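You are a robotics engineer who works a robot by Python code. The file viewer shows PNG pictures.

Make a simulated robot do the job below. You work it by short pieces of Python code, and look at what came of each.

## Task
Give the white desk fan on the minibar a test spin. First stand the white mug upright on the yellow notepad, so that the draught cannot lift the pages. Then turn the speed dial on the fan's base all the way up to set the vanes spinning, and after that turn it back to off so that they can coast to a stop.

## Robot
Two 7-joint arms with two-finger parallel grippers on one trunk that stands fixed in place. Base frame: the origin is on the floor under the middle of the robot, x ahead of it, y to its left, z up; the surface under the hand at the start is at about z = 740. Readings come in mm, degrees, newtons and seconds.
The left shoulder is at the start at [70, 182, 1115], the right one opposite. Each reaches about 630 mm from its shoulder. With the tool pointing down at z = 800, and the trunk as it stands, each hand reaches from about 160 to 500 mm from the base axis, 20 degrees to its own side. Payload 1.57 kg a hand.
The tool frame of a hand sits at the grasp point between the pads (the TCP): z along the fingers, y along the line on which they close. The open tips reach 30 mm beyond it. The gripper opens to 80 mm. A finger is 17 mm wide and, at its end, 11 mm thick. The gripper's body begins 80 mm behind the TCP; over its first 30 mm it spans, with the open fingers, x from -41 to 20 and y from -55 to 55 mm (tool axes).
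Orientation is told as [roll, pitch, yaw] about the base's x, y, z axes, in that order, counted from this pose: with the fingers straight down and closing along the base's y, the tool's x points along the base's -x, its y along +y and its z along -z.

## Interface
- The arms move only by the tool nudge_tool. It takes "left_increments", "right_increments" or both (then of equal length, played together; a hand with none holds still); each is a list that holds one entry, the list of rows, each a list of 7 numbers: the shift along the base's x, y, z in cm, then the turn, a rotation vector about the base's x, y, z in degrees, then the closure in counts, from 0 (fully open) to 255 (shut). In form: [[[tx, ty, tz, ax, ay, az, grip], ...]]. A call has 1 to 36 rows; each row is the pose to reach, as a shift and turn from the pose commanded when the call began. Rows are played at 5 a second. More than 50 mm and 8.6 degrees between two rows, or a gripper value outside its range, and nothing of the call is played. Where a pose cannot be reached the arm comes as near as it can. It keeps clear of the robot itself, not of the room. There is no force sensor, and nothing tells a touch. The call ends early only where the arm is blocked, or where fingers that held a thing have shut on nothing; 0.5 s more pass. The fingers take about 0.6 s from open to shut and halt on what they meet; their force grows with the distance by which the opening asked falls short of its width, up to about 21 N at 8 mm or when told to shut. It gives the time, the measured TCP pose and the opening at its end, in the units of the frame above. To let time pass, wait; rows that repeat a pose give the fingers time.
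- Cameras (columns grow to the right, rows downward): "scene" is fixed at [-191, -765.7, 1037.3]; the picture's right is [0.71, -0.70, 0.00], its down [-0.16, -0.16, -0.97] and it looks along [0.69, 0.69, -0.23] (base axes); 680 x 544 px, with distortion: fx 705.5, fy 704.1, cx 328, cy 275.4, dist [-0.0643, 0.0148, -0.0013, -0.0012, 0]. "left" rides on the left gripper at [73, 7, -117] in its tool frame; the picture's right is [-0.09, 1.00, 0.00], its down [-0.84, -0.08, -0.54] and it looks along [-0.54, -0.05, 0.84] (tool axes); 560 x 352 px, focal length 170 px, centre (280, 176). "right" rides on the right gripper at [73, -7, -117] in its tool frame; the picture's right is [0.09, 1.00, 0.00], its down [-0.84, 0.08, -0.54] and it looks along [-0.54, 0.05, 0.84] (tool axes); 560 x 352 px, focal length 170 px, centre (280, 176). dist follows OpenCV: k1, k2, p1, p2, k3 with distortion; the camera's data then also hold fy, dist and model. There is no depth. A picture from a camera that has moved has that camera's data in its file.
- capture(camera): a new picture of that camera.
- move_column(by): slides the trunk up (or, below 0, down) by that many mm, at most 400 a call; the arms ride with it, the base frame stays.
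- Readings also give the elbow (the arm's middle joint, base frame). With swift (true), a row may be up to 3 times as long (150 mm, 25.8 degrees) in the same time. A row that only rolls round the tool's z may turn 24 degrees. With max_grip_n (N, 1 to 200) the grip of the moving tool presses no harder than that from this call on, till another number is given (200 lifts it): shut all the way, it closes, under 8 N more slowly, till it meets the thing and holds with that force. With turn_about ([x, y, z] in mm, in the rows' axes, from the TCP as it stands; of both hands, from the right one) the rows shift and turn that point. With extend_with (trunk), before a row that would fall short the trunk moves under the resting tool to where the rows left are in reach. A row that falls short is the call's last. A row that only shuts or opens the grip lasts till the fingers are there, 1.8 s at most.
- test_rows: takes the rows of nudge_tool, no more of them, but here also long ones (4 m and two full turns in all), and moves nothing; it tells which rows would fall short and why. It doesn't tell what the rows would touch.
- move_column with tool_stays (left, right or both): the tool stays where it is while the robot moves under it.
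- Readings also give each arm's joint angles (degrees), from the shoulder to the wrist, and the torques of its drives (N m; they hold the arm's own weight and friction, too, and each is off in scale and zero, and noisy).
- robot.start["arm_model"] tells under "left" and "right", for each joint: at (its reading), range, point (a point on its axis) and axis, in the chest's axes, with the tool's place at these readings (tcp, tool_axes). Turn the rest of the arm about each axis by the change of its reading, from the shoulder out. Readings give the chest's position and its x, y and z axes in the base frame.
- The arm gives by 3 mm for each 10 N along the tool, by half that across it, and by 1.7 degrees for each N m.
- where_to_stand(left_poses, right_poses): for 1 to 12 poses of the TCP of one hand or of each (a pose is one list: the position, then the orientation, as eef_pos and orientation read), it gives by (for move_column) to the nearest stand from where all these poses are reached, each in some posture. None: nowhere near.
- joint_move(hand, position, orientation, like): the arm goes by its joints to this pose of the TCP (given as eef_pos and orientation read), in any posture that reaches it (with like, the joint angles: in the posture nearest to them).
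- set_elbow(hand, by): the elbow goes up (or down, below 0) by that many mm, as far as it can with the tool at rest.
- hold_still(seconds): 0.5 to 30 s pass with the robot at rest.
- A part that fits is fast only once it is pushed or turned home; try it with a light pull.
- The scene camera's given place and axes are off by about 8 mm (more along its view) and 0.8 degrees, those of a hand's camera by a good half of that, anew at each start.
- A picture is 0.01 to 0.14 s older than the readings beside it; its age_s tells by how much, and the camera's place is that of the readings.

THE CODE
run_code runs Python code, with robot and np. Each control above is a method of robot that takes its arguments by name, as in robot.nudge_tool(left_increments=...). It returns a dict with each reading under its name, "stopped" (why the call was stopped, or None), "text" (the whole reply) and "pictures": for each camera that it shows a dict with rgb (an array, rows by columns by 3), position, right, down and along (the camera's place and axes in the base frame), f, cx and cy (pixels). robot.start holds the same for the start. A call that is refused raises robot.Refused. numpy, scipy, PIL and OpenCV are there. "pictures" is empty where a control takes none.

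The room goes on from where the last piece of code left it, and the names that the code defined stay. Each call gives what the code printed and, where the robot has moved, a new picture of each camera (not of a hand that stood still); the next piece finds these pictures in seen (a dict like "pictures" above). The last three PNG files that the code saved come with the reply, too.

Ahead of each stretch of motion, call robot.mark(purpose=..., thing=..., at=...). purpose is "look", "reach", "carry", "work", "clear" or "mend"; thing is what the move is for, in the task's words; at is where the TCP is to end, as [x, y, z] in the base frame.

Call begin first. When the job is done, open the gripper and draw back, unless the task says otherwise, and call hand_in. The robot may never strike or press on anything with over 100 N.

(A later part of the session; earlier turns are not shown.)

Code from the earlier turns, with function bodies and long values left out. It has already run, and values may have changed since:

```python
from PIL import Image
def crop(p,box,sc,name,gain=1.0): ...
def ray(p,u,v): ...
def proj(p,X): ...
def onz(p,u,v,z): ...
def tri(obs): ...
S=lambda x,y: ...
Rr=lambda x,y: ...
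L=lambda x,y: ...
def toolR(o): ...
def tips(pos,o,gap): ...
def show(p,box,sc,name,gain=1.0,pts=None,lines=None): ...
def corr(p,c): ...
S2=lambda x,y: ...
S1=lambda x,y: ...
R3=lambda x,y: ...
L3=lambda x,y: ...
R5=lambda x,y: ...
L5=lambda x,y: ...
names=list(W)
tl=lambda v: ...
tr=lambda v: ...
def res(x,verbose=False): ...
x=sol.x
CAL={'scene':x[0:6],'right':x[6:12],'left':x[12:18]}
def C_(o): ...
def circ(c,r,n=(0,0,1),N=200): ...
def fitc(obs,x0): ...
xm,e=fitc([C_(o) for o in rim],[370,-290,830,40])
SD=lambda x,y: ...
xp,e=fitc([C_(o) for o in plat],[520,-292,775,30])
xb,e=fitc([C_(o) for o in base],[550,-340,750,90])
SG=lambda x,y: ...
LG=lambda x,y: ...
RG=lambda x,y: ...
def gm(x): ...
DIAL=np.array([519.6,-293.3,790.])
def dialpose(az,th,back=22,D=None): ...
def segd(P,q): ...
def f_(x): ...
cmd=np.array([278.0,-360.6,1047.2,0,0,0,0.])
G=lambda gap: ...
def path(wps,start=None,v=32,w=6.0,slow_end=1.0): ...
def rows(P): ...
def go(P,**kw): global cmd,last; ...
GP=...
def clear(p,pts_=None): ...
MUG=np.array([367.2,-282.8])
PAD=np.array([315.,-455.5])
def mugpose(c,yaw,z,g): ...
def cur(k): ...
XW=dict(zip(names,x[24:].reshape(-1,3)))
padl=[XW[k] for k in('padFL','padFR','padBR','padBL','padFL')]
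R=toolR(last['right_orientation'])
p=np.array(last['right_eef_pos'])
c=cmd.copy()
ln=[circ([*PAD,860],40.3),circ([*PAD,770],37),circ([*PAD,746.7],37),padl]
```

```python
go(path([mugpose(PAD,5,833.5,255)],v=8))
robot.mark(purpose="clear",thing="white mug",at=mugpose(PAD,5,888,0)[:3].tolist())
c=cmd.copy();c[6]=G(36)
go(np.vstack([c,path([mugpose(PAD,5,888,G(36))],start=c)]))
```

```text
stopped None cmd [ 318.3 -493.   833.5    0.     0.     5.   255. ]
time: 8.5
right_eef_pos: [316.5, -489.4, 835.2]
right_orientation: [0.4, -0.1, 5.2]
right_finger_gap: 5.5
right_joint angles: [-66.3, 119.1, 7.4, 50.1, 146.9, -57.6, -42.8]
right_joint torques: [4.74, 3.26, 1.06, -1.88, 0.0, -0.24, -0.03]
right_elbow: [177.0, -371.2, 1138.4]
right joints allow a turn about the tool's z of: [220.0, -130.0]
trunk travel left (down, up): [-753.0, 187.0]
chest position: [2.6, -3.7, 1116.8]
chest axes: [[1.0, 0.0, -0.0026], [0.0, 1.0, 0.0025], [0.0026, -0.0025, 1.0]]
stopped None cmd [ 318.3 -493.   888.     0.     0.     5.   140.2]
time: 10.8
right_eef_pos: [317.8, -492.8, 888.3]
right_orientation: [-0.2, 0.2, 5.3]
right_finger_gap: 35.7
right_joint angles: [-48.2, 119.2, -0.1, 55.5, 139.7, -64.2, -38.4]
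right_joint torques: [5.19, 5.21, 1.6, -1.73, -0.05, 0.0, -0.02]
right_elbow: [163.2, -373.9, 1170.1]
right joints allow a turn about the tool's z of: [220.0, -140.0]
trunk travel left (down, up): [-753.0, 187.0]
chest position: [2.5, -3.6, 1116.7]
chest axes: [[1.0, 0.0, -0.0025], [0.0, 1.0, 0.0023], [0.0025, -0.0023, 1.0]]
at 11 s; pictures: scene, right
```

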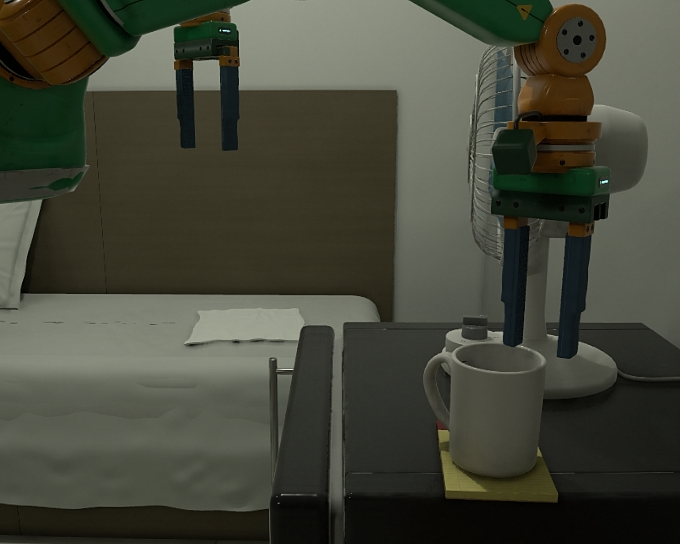

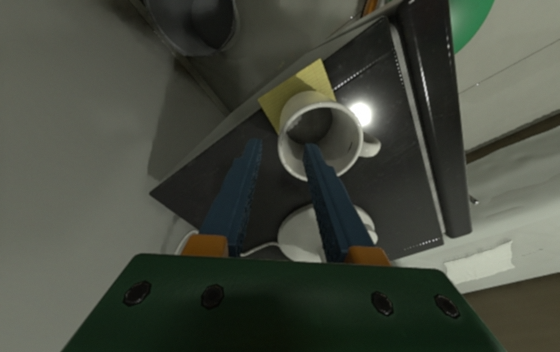

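```python
P3={k:dict(seen[k]) for k in seen}
def clear(p,pts_=None):
    pts_=GP if pts_ is None else pts_
    X=(pts_-p[:3])@toolR(p[3:6])
    def box(lo,hi): return np.linalg.norm(np.maximum(0,np.maximum(np.array(lo)-X,X-np.array(hi))),axis=1).min()
    hw=(80*(1-p[6]/255))/2+16
    zc=np.clip(X[:,2],-210,-140)
    return np.array([box([-9,-hw,-80],[9,hw,30]),box([-43,-55,-125],[22,55,-80]),np.sqrt(X[:,0]**2+X[:,1]**2+(X[:,2]-zc)**2).min()-42,np.linalg.norm(X-[78,-7,-133],axis=1).min()-26])
MP=np.vstack([circ([*PAD,z],41,N=60) for z in(842,820,800,780)]+[np.array([[PAD[0],PAD[1]+r,z] for r in(50,60,72) for z in(838,820,800)])])
TH=62
dp=lambda az,gap,back=22,D=None:np.r_[dialpose(az,TH,back,D),G(gap)]
Cc=path([[362,-375,885,0,-32,8,G(48)],dp(190,48,80)])
for p in Cc: print(p,clear(p),clear(p,MP))
print(robot.test_rows(right_increments=rows(list(Cc)+[dp(a,48) for a in(190,170,150,130,160,190,160,123,160,197)]))['text'])
show(cur('scene'),(400,290,600,520),5,'b.png',1.5,lines=[circ([*PAD,842],40.3),padl])
```

```text
[ 319.4 -484.8  888.     0.    -1.9    5.2  136.9] [120.4  79.6 103.4 190. ] [ 15.7 125.2 144.3 156.7]
[ 322.4 -468.8  887.9    0.    -5.6    5.6  130.2] [115.7  78.1  99.2 187.7] [ 15.3 123.4 144.9 150.7]
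[ 328.5 -445.9  887.6    0.   -11.3    6.2  120.8] [111.4  76.4  95.2 184.7] [ 14.5 119.8 142.7 141.6]
[ 336.2 -424.5  887.1    0.   -16.9    6.7  112.7] [106.1  75.3  93.5 182.1] [ 13.8 115.3 137.3 131.9]
[ 345.1 -404.6  886.5    0.   -22.5    7.2  106.5] [ 99.2  73.   92.9 179.4] [ 13.3 110.  132.1 121.9]
[ 354.9 -386.4  885.7    0.   -28.1    7.7  102.8] [ 90.   69.9  92.4 176. ] [ 22.8 103.8 126.9 111.5]
[ 365.5 -370.   884.4    0.   -33.8    8.1  102. ] [ 79.3  66.3  92.3 172.6] [ 40.5  96.7 121.3 100.5]
[ 378.3 -354.7  879.3    0.   -39.4    8.6  102. ] [ 68.6  61.2  90.3 168.2] [ 55.6  85.1 110.2  86. ]
[ 393.5 -340.5  870.     0.   -45.1    9.   102. ] [ 59.7  54.9  87.3 162.8] [66.2 69.8 93.2 69.1]
[ 410.8 -327.4  857.6    0.   -50.7    9.3  102. ] [ 53.9  48.7  84.2 158. ] [71.3 56.4 73.5 47.1]
[ 429.7 -315.7  843.1    0.   -56.4    9.7  102. ] [ 51.9  43.8  81.6 154.5] [68.  51.3 53.7 26. ]
[ 443.1 -308.8  832.8    0.   -60.1    9.9  102. ] [ 52.7  41.9  80.4 153.5] [71.5 42.8 42.5 21.5]
[ 450.  -305.6  827.6    0.   -62.    10.   102. ] [ 53.5  41.4  80.1 153.3] [75.4 38.7 38.1 20.9]
every row is in reach
at 11 s; pictures: scene, b.png
```

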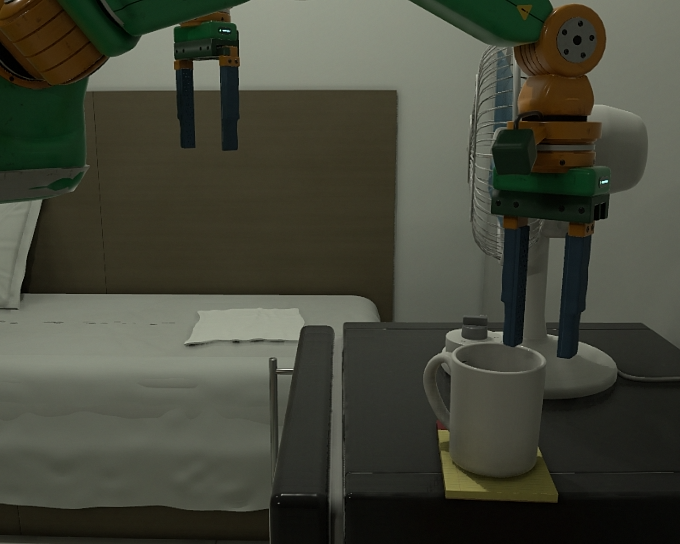

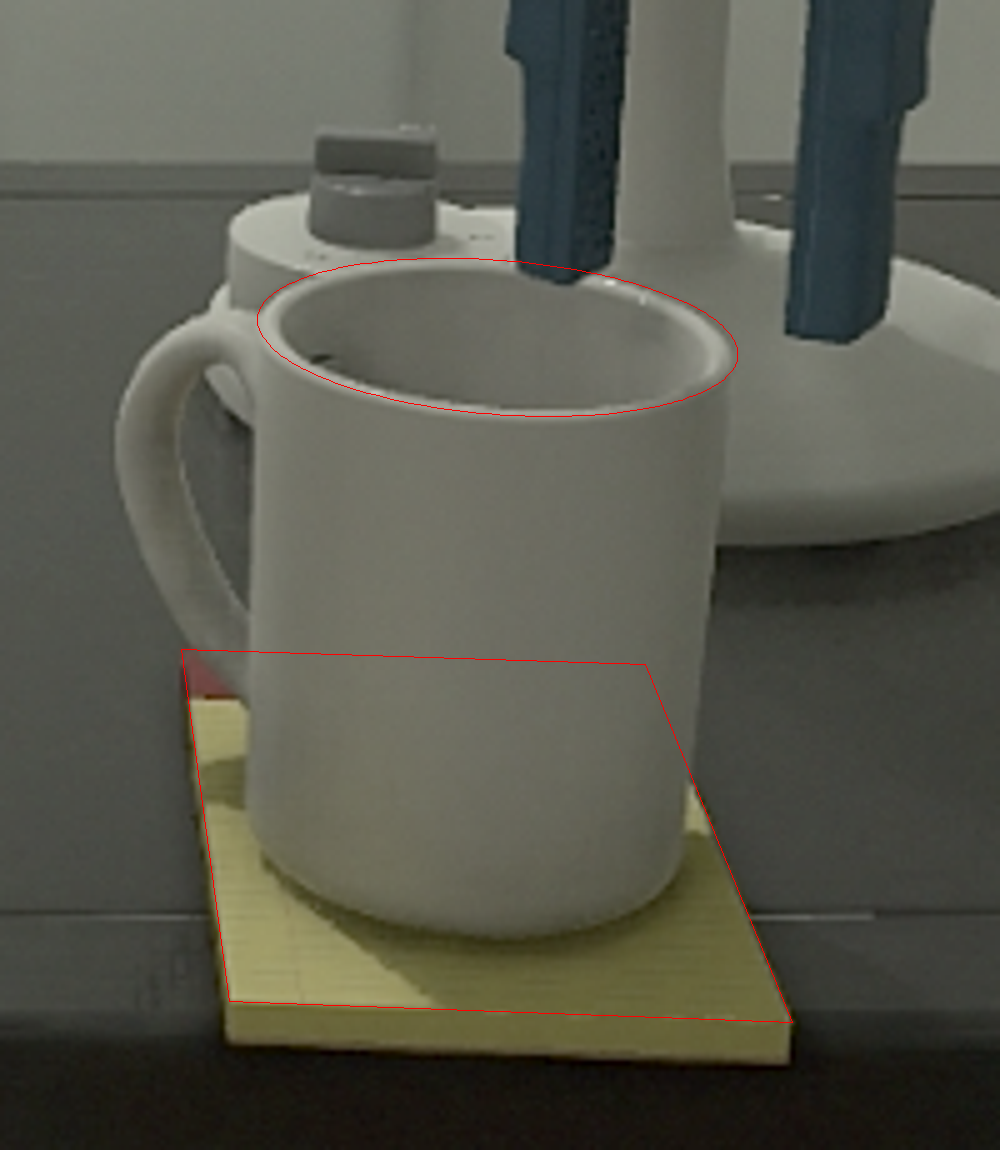

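```python
Cc=path([[362,-368,891,0,-32,6,G(48)],dp(187,48,70)])
print(np.min([clear(p) for p in Cc],0),np.min([clear(p,MP) for p in Cc],0))
t=robot.test_rows(right_increments=rows(list(Cc)+[dp(a,48) for a in(187,170,150,127,160,187,160,120,160,194)]))['text'];print(t)
if t.startswith('every'):
    robot.mark(purpose="reach",thing="speed dial",at=dp(187,48)[:3].tolist())
    go(Cc)
```

```text
[ 50.7  39.6  78.6 151.5] [16.2 40.9 44.9 31.3]
every row is in reach
stopped None cmd [ 458.3 -300.8  822.9    0.   -62.     7.   102. ]
time: 14.2
right_eef_pos: [455.9, -300.6, 823.5]
right_orientation: [0.3, -62.1, 6.9]
right_finger_gap: 46.4
right_joint angles: [7.6, 67.2, -40.0, 98.0, -17.2, -15.5, 85.3]
right_joint torques: [4.82, 4.77, 3.0, 1.07, -0.15, 0.04, 0.0]
right_elbow: [100.2, -379.9, 1019.9]
right joints allow a turn about the tool's z of: [240.0, -320.0]
trunk travel left (down, up): [-753.0, 187.0]
chest position: [3.6, -1.4, 1115.2]
chest axes: [[1.0, 0.0, -0.0024], [0.0, 1.0, 0.0017], [0.0024, -0.0017, 1.0]]
at 14 s; pictures: scene, right
```

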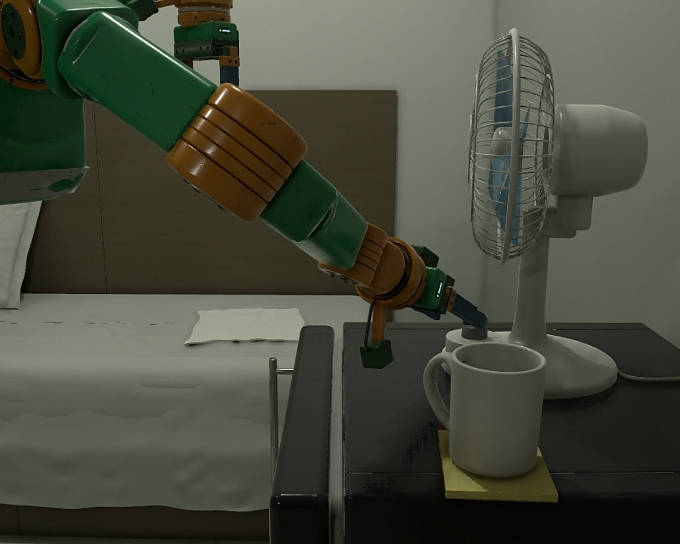

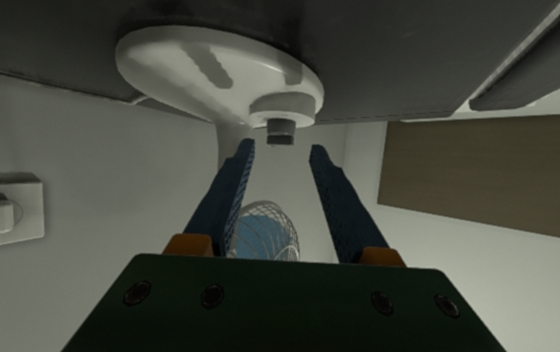

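```python
P4={k:dict(seen[k]) for k in seen}
def dl(ang=-55,D=None):
    D=DIAL if D is None else D
    u=np.array([np.cos(np.radians(ang)),np.sin(np.radians(ang)),0]);v=np.array([-u[1],u[0],0]);c=np.array([D[0],D[1],801])
    return [circ([D[0],D[1],775.4],34.3),circ([D[0],D[1],777],15.3),circ([D[0],D[1],790],15.3),[c+a*14.5*u+b*3.5*v for a,b in[(1,1),(1,-1),(-1,-1),(-1,1),(1,1)]]]
def avg(k,n=6):
    ps=[robot.capture(camera=k)['pictures'][k] for _ in range(n)]
    p=dict(ps[-1]);p['rgb']=np.mean([q['rgb'] for q in ps],0);return corr(p,CAL[k])
tp=tips(last['right_eef_pos'],last['right_orientation'],47)
pr_=avg('right');ps_=avg('scene')
show(pr_,(230,80,340,175),10,'a.png',1.3,lines=dl()+tp)
show(pr_,(230,80,340,175),10,'c.png',1.3)
show(ps_,(420,280,530,370),10,'b.png',1.5,lines=dl()+tp)
```

```text
at 14 s; pictures: a.png, c.png, b.png
```

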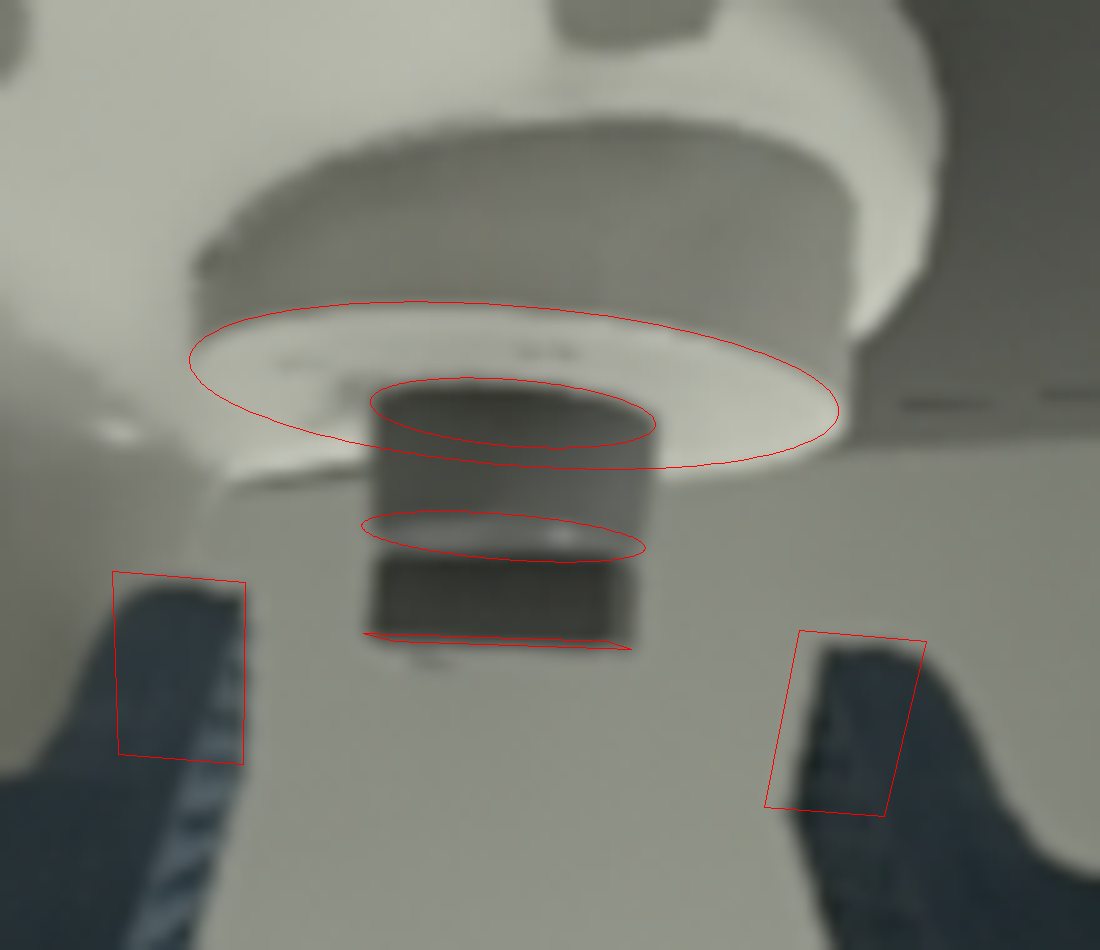

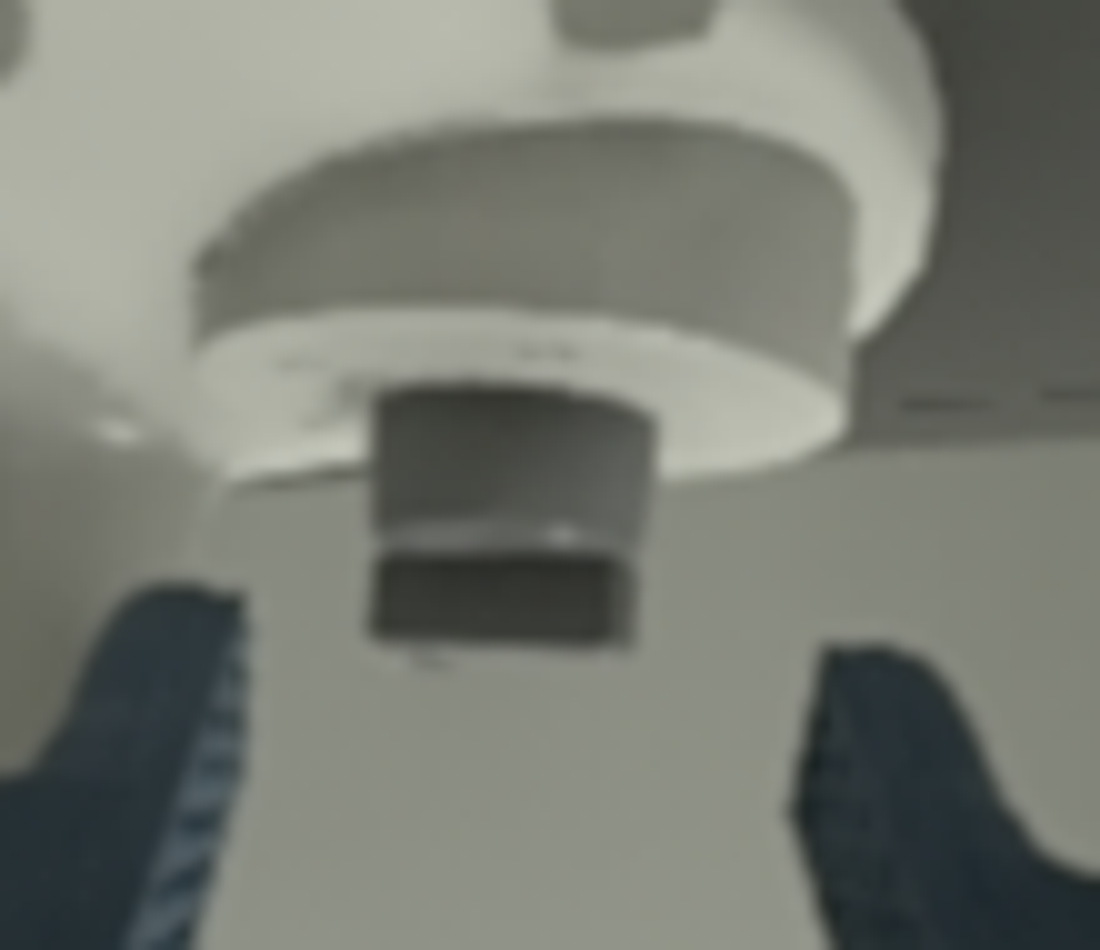

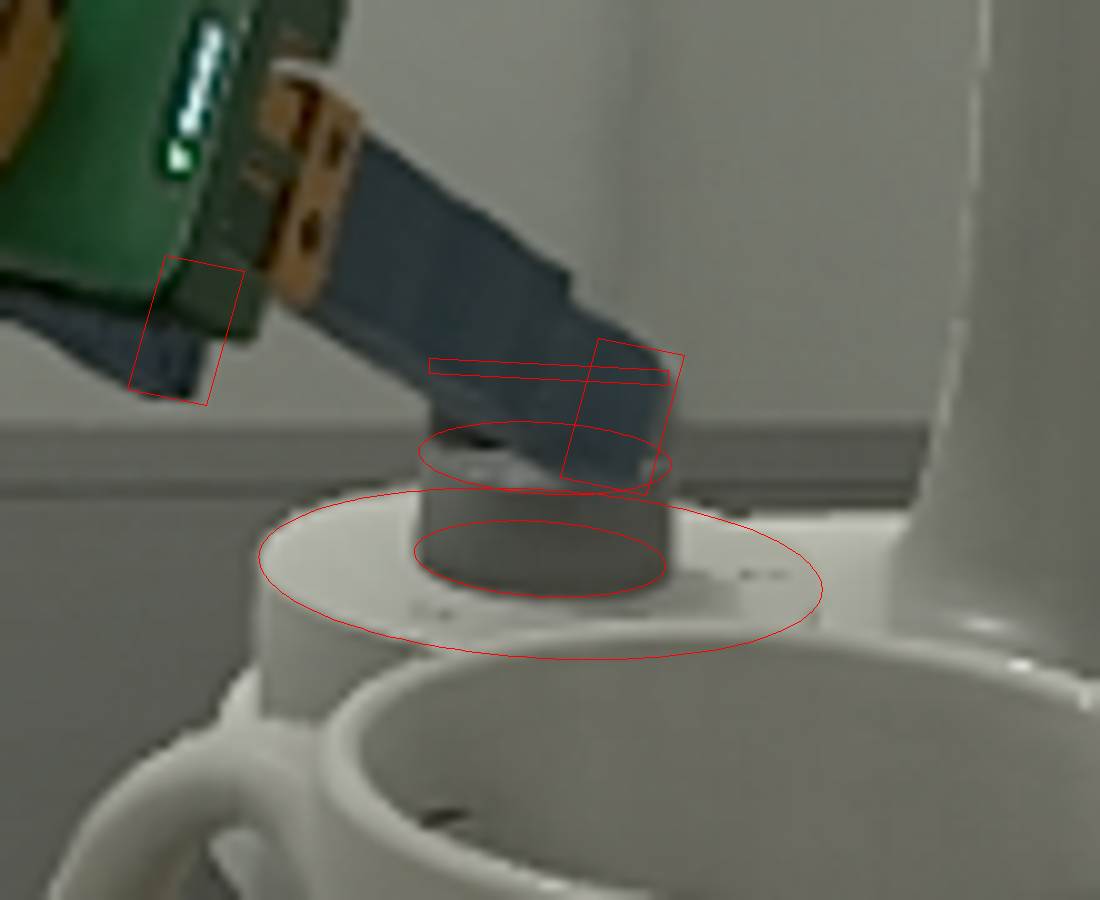

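```python
DIAL=np.array([520.3,-293.2,790.])
dp=lambda az,gap,back=21.5,D=None:np.r_[dialpose(az,TH,back,D),G(gap)]
go(path([dp(187,48)],v=20))
def look(ang,gap=None):
    tp=tips(last['right_eef_pos'],last['right_orientation'],last['right_finger_gap'])
    pr_=avg('right',3);ps_=avg('scene',3)
    show(pr_,(220,85,340,190),8,'a.png',1.4,lines=dl(ang)+tp)
    show(ps_,(420,280,530,370),9,'b.png',1.6,lines=dl(ang)+tp)
    return pr_,ps_
_=look(-55)
```

```text
stopped None cmd [ 501.5 -295.5  800.1    0.   -62.     7.   102. ]
time: 16.3
right_eef_pos: [499.9, -294.6, 802.2]
right_orientation: [0.2, -62.0, 7.0]
right_finger_gap: 46.4
right_joint angles: [24.1, 56.2, -51.6, 79.8, -11.5, -10.2, 77.3]
right_joint torques: [5.16, 4.39, 3.24, 1.1, -0.11, 0.25, 0.02]
right_elbow: [137.6, -354.2, 995.5]
right joints allow a turn about the tool's z of: [310.0, -330.0]
trunk travel left (down, up): [-753.0, 187.0]
chest position: [3.8, -1.4, 1115.2]
chest axes: [[1.0, 0.0, -0.0026], [0.0, 1.0, 0.0017], [0.0026, -0.0017, 1.0]]
at 16 s; pictures: scene, right, a.png, b.png
```

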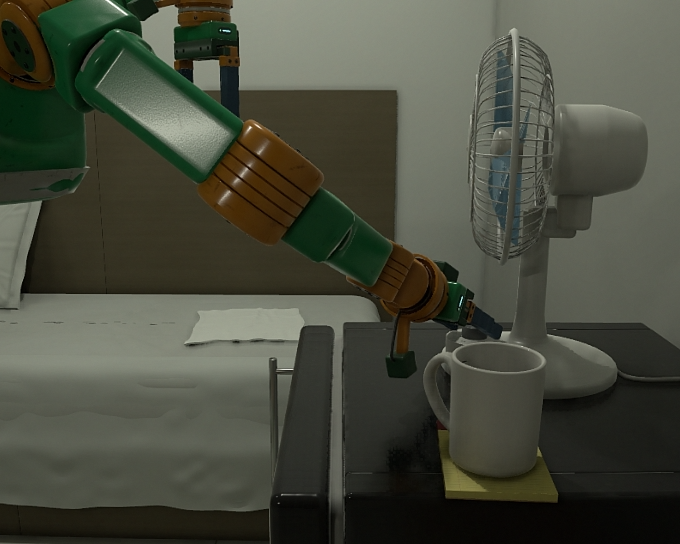

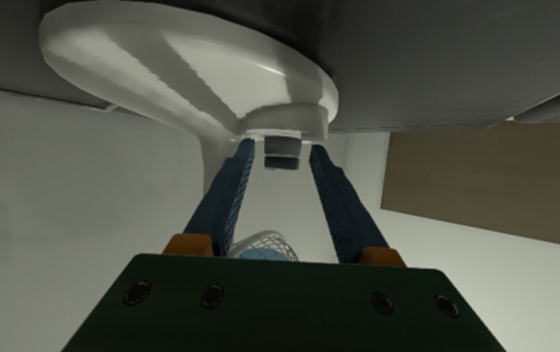

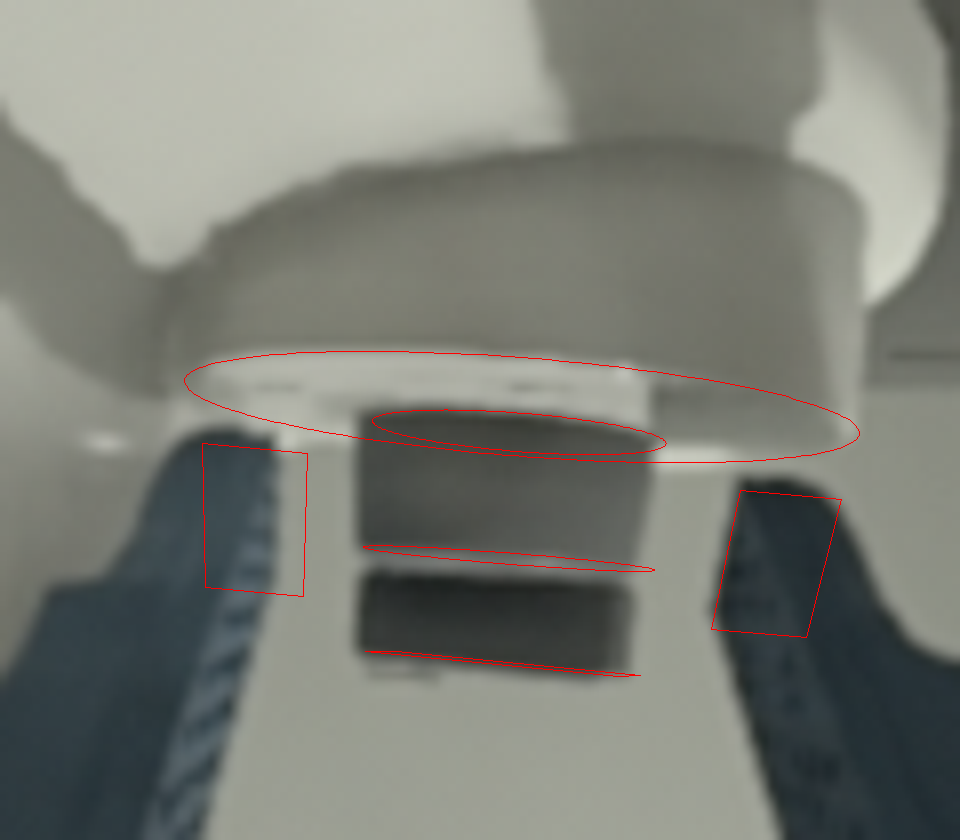

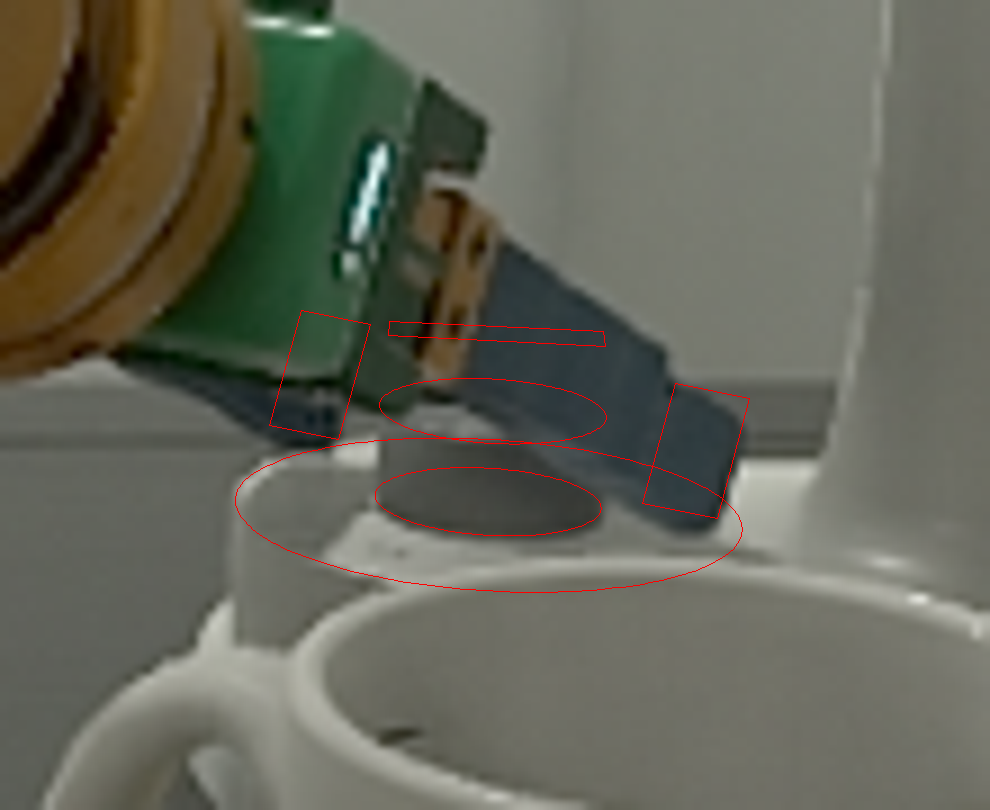

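```python
def arc(a0,a1,gap,step=6.0):
    n=int(np.ceil(abs(a1-a0)/step))+2
    sp=np.minimum(1,np.minimum(np.arange(1,n+1),np.arange(n,0,-1))/3.)
    return np.array([dp(a0+(a1-a0)*t,gap) for t in np.cumsum(sp)/sp.sum()])
robot.mark(purpose="work",thing="speed dial",at=dp(127,0)[:3].tolist())
go([dp(187,0)],max_grip_n=12)
if 25<last['right_finger_gap']<33:
    go(arc(187,127,0))
    _=look(-115)
```

```text
stopped None cmd [ 501.5 -295.5  800.1    0.   -62.     7.   255. ]
time: 17.3
right_eef_pos: [500.4, -295.1, 802.1]
right_orientation: [0.0, -62.0, 7.2]
right_finger_gap: 31.2
right_joint angles: [24.2, 56.1, -51.7, 79.8, -11.4, -10.4, 77.2]
right_joint torques: [5.41, 3.64, 2.91, 1.6, -0.04, 0.47, 0.07]
right_elbow: [139.0, -355.2, 995.6]
right joints allow a turn about the tool's z of: [310.0, -330.0]
trunk travel left (down, up): [-753.0, 187.0]
chest position: [3.9, -1.9, 1115.2]
chest axes: [[1.0, -0.0001, -0.0027], [0.0001, 1.0, 0.0021], [0.0027, -0.0021, 1.0]]
stopped None cmd [ 508.9 -278.   800.1    0.   -62.   -53.   255. ]
time: 20.0
right_eef_pos: [508.6, -275.8, 800.1]
right_orientation: [-0.5, -62.1, -52.6]
right_finger_gap: 30.8
right_joint angles: [36.7, 9.5, -41.2, 55.2, -33.5, -76.6, 92.9]
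right_joint torques: [6.01, 0.25, 1.02, 1.16, -0.29, -0.14, -0.05]
right_elbow: [214.7, -204.0, 949.0]
right joints allow a turn about the tool's z of: [90.0, -300.0]
trunk travel left (down, up): [-753.0, 187.0]
chest position: [3.3, -0.3, 1115.7]
chest axes: [[1.0, -0.0002, -0.0026], [0.0002, 1.0, 0.0001], [0.0026, -0.0001, 1.0]]
at 21 s; pictures: scene, right, a.png, b.png
```

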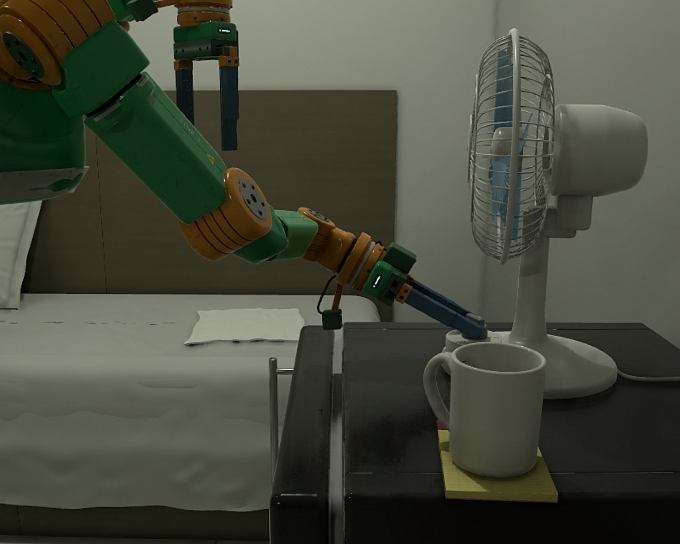

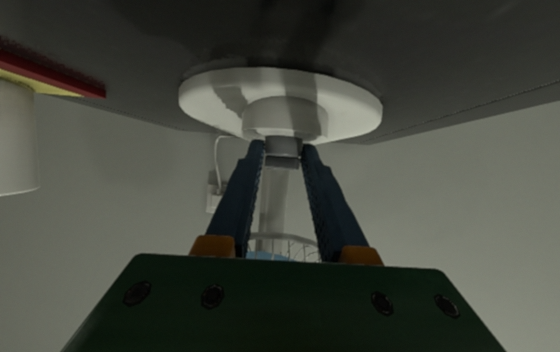

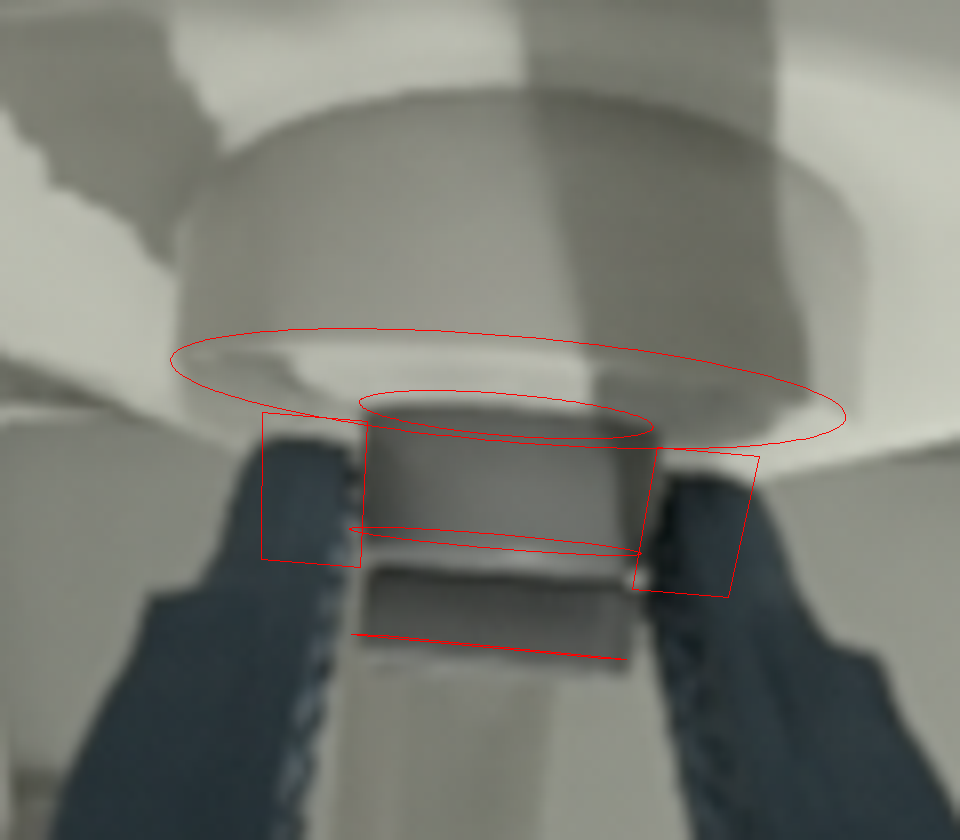

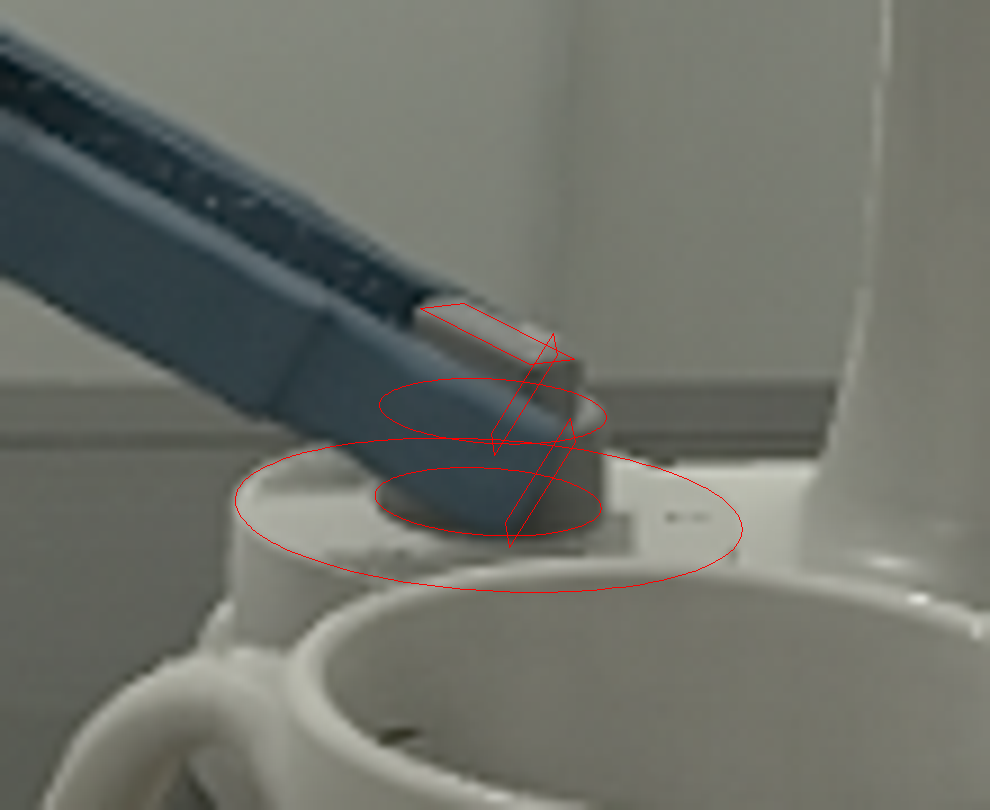

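```python
robot.mark(purpose="reach",thing="speed dial",at=dp(190,46)[:3].tolist())
go(np.vstack([dp(127,46),dp(127,46),arc(127,190,46,7.5)]))
robot.mark(purpose="work",thing="speed dial",at=dp(124,0)[:3].tolist())
go([dp(190,0)])
g0=avg('right',3)
if 25<last['right_finger_gap']<33:
    go(arc(190,124,0))
    g1,s1=look(-175)
    show(g0,(220,85,340,190),8,'c.png',1.4)
```

```text
stopped None cmd [ 501.6 -296.5  800.1    0.   -62.    10.   108.4]
time: 23.9
right_eef_pos: [501.0, -296.5, 801.4]
right_orientation: [0.3, -61.9, 9.9]
right_finger_gap: 46.0
right_joint angles: [25.9, 56.7, -53.3, 76.8, -6.6, -4.9, 72.3]
right_joint torques: [6.1, 4.25, 2.87, 0.91, -0.01, 0.31, -0.02]
right_elbow: [140.8, -356.2, 1000.8]
right joints allow a turn about the tool's z of: [310.0, -340.0]
trunk travel left (down, up): [-753.0, 187.0]
chest position: [2.9, -2.1, 1116.1]
chest axes: [[1.0, 0.0, -0.0027], [0.0, 1.0, 0.0018], [0.0027, -0.0018, 1.0]]
stopped None cmd [ 501.6 -296.5  800.1    0.   -62.    10.   255. ]
time: 25.2
right_eef_pos: [500.9, -295.9, 801.5]
right_orientation: [0.0, -62.1, 10.1]
right_finger_gap: 30.7
right_joint angles: [25.9, 56.4, -53.0, 76.5, -6.8, -4.9, 72.1]
right_joint torques: [4.7, 2.37, 2.28, 0.69, -0.09, 0.5, 0.01]
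right_elbow: [142.2, -352.2, 1000.9]
right joints allow a turn about the tool's z of: [310.0, -340.0]
trunk travel left (down, up): [-753.0, 187.0]
chest position: [2.7, -2.2, 1116.2]
chest axes: [[1.0, -0.0001, -0.0025], [0.0001, 1.0, 0.0019], [0.0025, -0.0019, 1.0]]
stopped None cmd [ 509.7 -277.5  800.1    0.   -62.   -56.   255. ]
time: 28.5
right_eef_pos: [509.4, -276.4, 800.4]
right_orientation: [-0.4, -62.4, -55.4]
right_finger_gap: 31.4
right_joint angles: [38.6, 6.1, -38.8, 49.1, -36.4, -76.3, 94.6]
right_joint torques: [5.0, -0.99, 0.56, 1.27, 0.2, -0.34, -0.05]
right_elbow: [219.3, -188.0, 956.8]
right joints allow a turn about the tool's z of: [80.0, -300.0]
trunk travel left (down, up): [-753.0, 187.0]
chest position: [4.2, -0.7, 1115.8]
chest axes: [[1.0, -0.0003, -0.0027], [0.0003, 1.0, 0.0005], [0.0027, -0.0005, 1.0]]
at 29 s; pictures: scene, right, a.png, b.png, c.png
```

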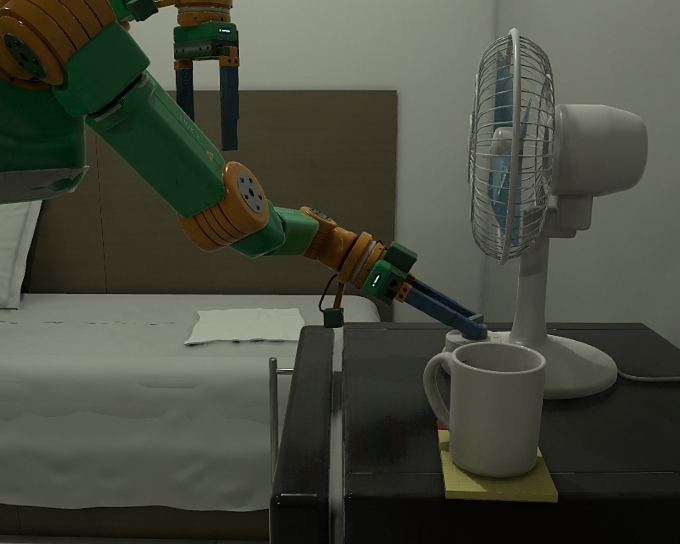

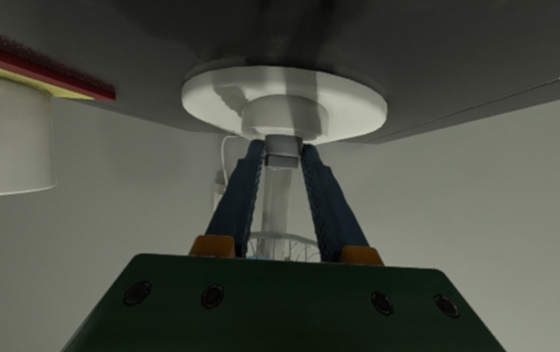

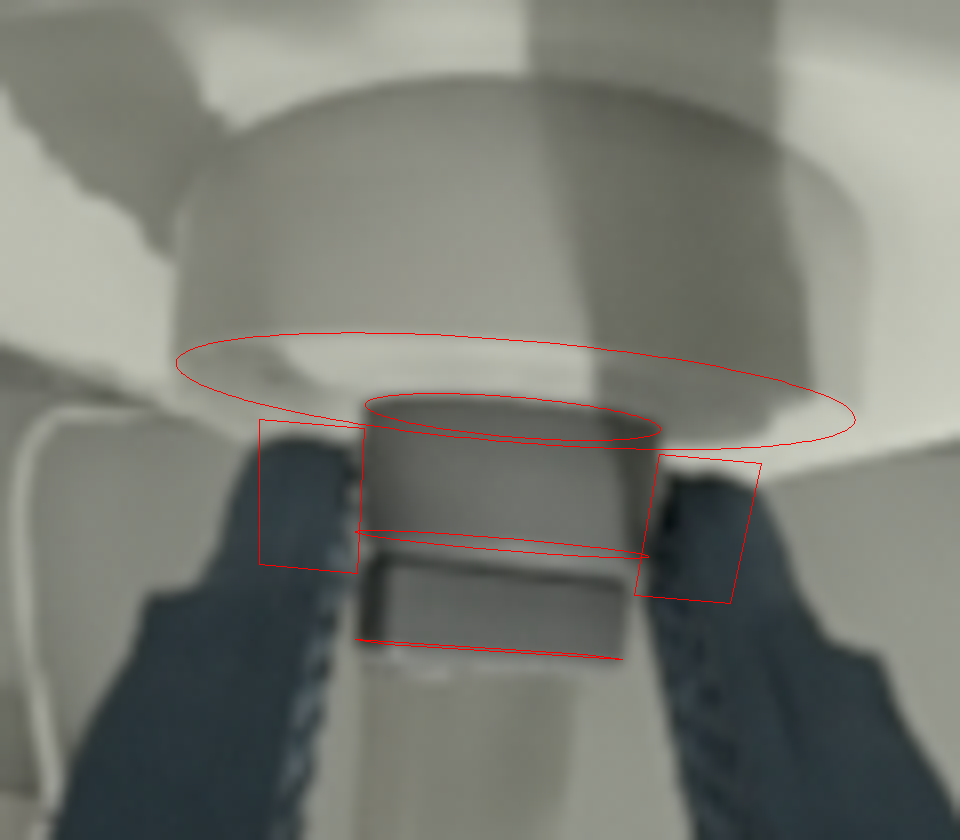

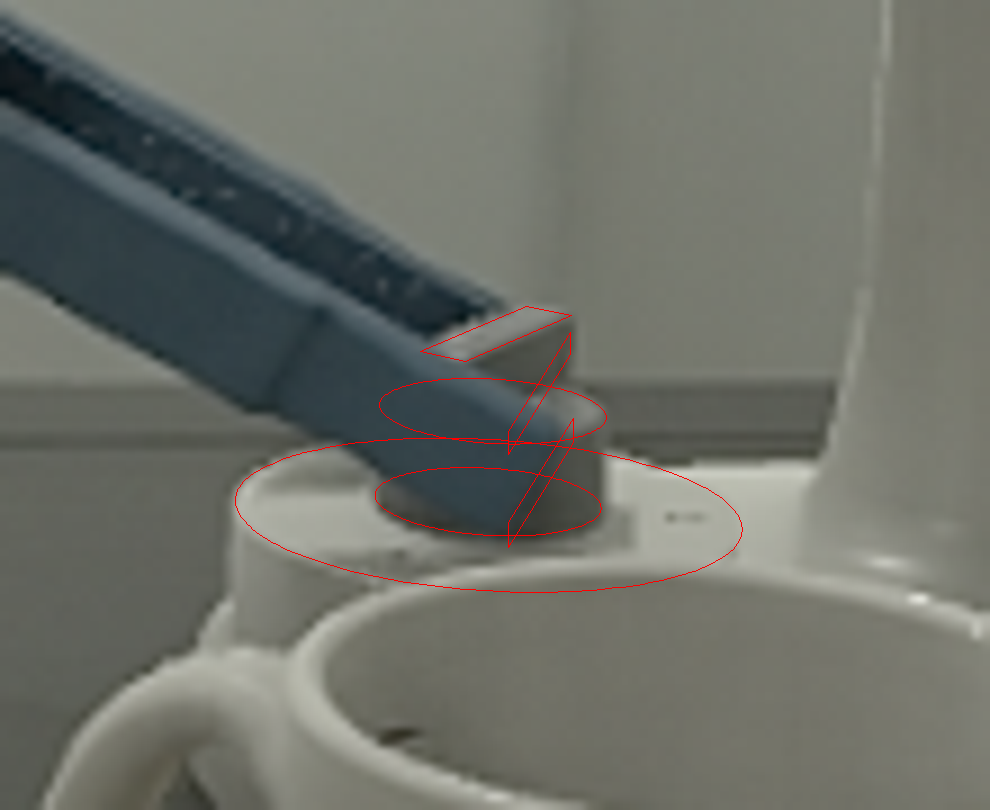

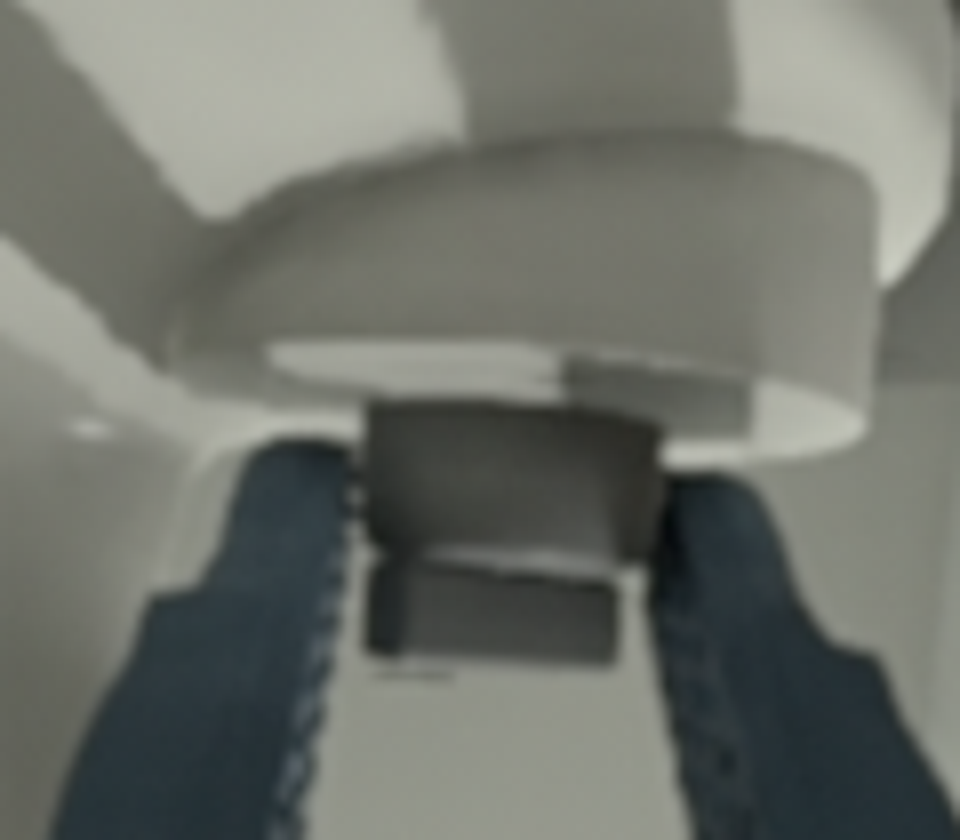

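```python
ims=[]
for a in(-169,-175,-181):
    show(s1,(455,305,500,340),12,'t.png',1.6,lines=dl(a)[-1:]);ims.append(np.array(Image.open('t.png')))
import os;os.remove('t.png')
Image.fromarray(np.hstack(ims)).save('a.png')
def spin(n,dt,name):
    fr=[]
    for i in range(n):
        r=robot.hold_still(seconds=dt)
        fr.append(robot.capture(camera='left')['pictures']['left']['rgb'][200:352,0:180].copy());print(r['time'],end=' ')
    print([round(float(np.abs(a.astype(float)-b).mean()),1) for a,b in zip(fr[:-1],fr[1:])])
    im=Image.fromarray(np.hstack(fr));im.resize((im.width*2,im.height*2),Image.BICUBIC).save(name)
spin(4,0.7,'b.png')
```

```text
31.9 32.8 33.6 34.5 [7.1, 10.0, 10.2]
at 35 s; pictures: scene, a.png, b.png
```

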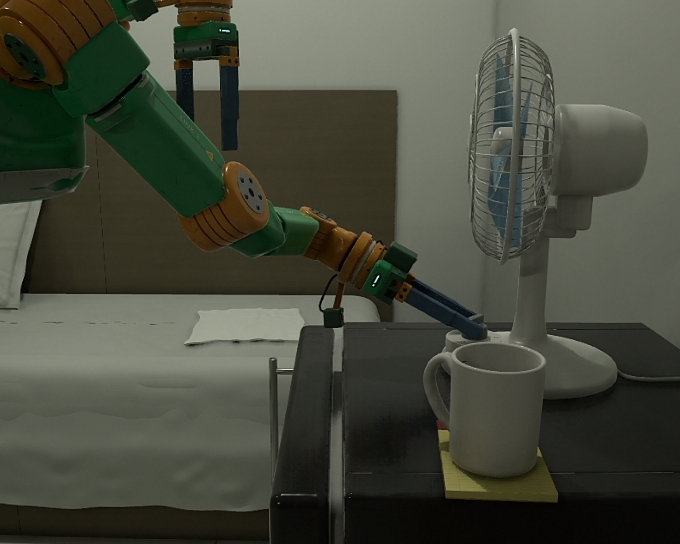

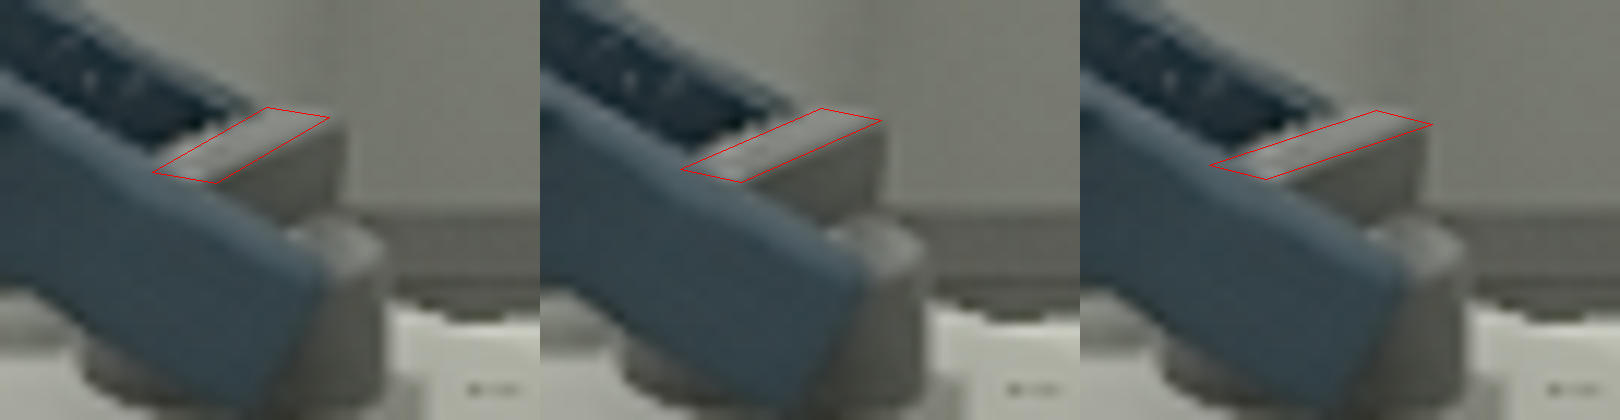

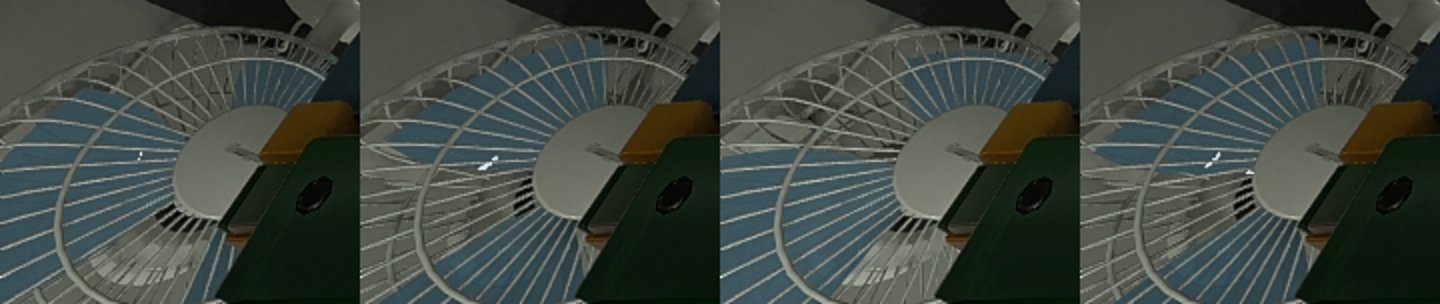

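```python
robot.mark(purpose="work",thing="speed dial",at=dp(186,0)[:3].tolist())
go(arc(124,186,0))
robot.mark(purpose="reach",thing="speed dial",at=dp(126,46)[:3].tolist())
go(np.vstack([dp(186,46),dp(186,46),arc(186,126,46,7.5)]))
robot.mark(purpose="work",thing="speed dial",at=dp(189,0)[:3].tolist())
go([dp(126,0)])
g2,s2=look(-115)
```

```text
stopped None cmd [ 501.4 -295.2  800.1    0.   -62.     6.   255. ]
time: 37.9
right_eef_pos: [499.1, -295.0, 801.6]
right_orientation: [0.3, -62.1, 5.6]
right_finger_gap: 30.8
right_joint angles: [22.2, 54.9, -48.1, 80.5, -6.1, -11.8, 70.4]
right_joint torques: [4.94, 2.78, 2.65, 1.44, -0.23, 0.63, -0.03]
right_elbow: [136.4, -353.9, 991.2]
right joints allow a turn about the tool's z of: [310.0, -330.0]
trunk travel left (down, up): [-753.0, 187.0]
chest position: [1.7, -2.0, 1115.0]
chest axes: [[1.0, 0.0001, -0.0016], [-0.0001, 1.0, 0.0022], [0.0016, -0.0022, 1.0]]
stopped None cmd [ 509.1 -277.8  800.1    0.   -62.   -54.   108.4]
time: 41.1
right_eef_pos: [509.1, -276.7, 801.8]
right_orientation: [-0.2, -61.9, -53.8]
right_finger_gap: 45.9
right_joint angles: [36.2, 7.6, -37.1, 53.9, -36.7, -75.7, 91.8]
right_joint torques: [7.24, 0.4, 1.07, 1.79, -0.71, -0.07, -0.01]
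right_elbow: [212.4, -195.7, 950.3]
right joints allow a turn about the tool's z of: [90.0, -300.0]
trunk travel left (down, up): [-753.0, 187.0]
chest position: [2.6, -0.4, 1115.7]
chest axes: [[1.0, 0.0, -0.0031], [0.0, 1.0, 0.0007], [0.0031, -0.0007, 1.0]]
stopped None cmd [ 509.1 -277.8  800.1    0.   -62.   -54.   255. ]
time: 43.0
right_eef_pos: [509.3, -276.8, 802.2]
right_orientation: [-0.3, -62.0, -53.5]
right_finger_gap: 30.9
right_joint angles: [35.9, 7.9, -37.0, 54.7, -36.7, -75.8, 91.5]
right_joint torques: [6.86, 1.52, 1.49, 1.6, -0.95, -0.57, 0.06]
right_elbow: [211.1, -200.2, 947.9]
right joints allow a turn about the tool's z of: [90.0, -300.0]
trunk travel left (down, up): [-753.0, 187.0]
chest position: [4.4, 0.3, 1113.9]
chest axes: [[1.0, 0.0002, -0.0037], [-0.0002, 1.0, 0.0003], [0.0037, -0.0003, 1.0]]
at 44 s; pictures: scene, a.png, b.png
```

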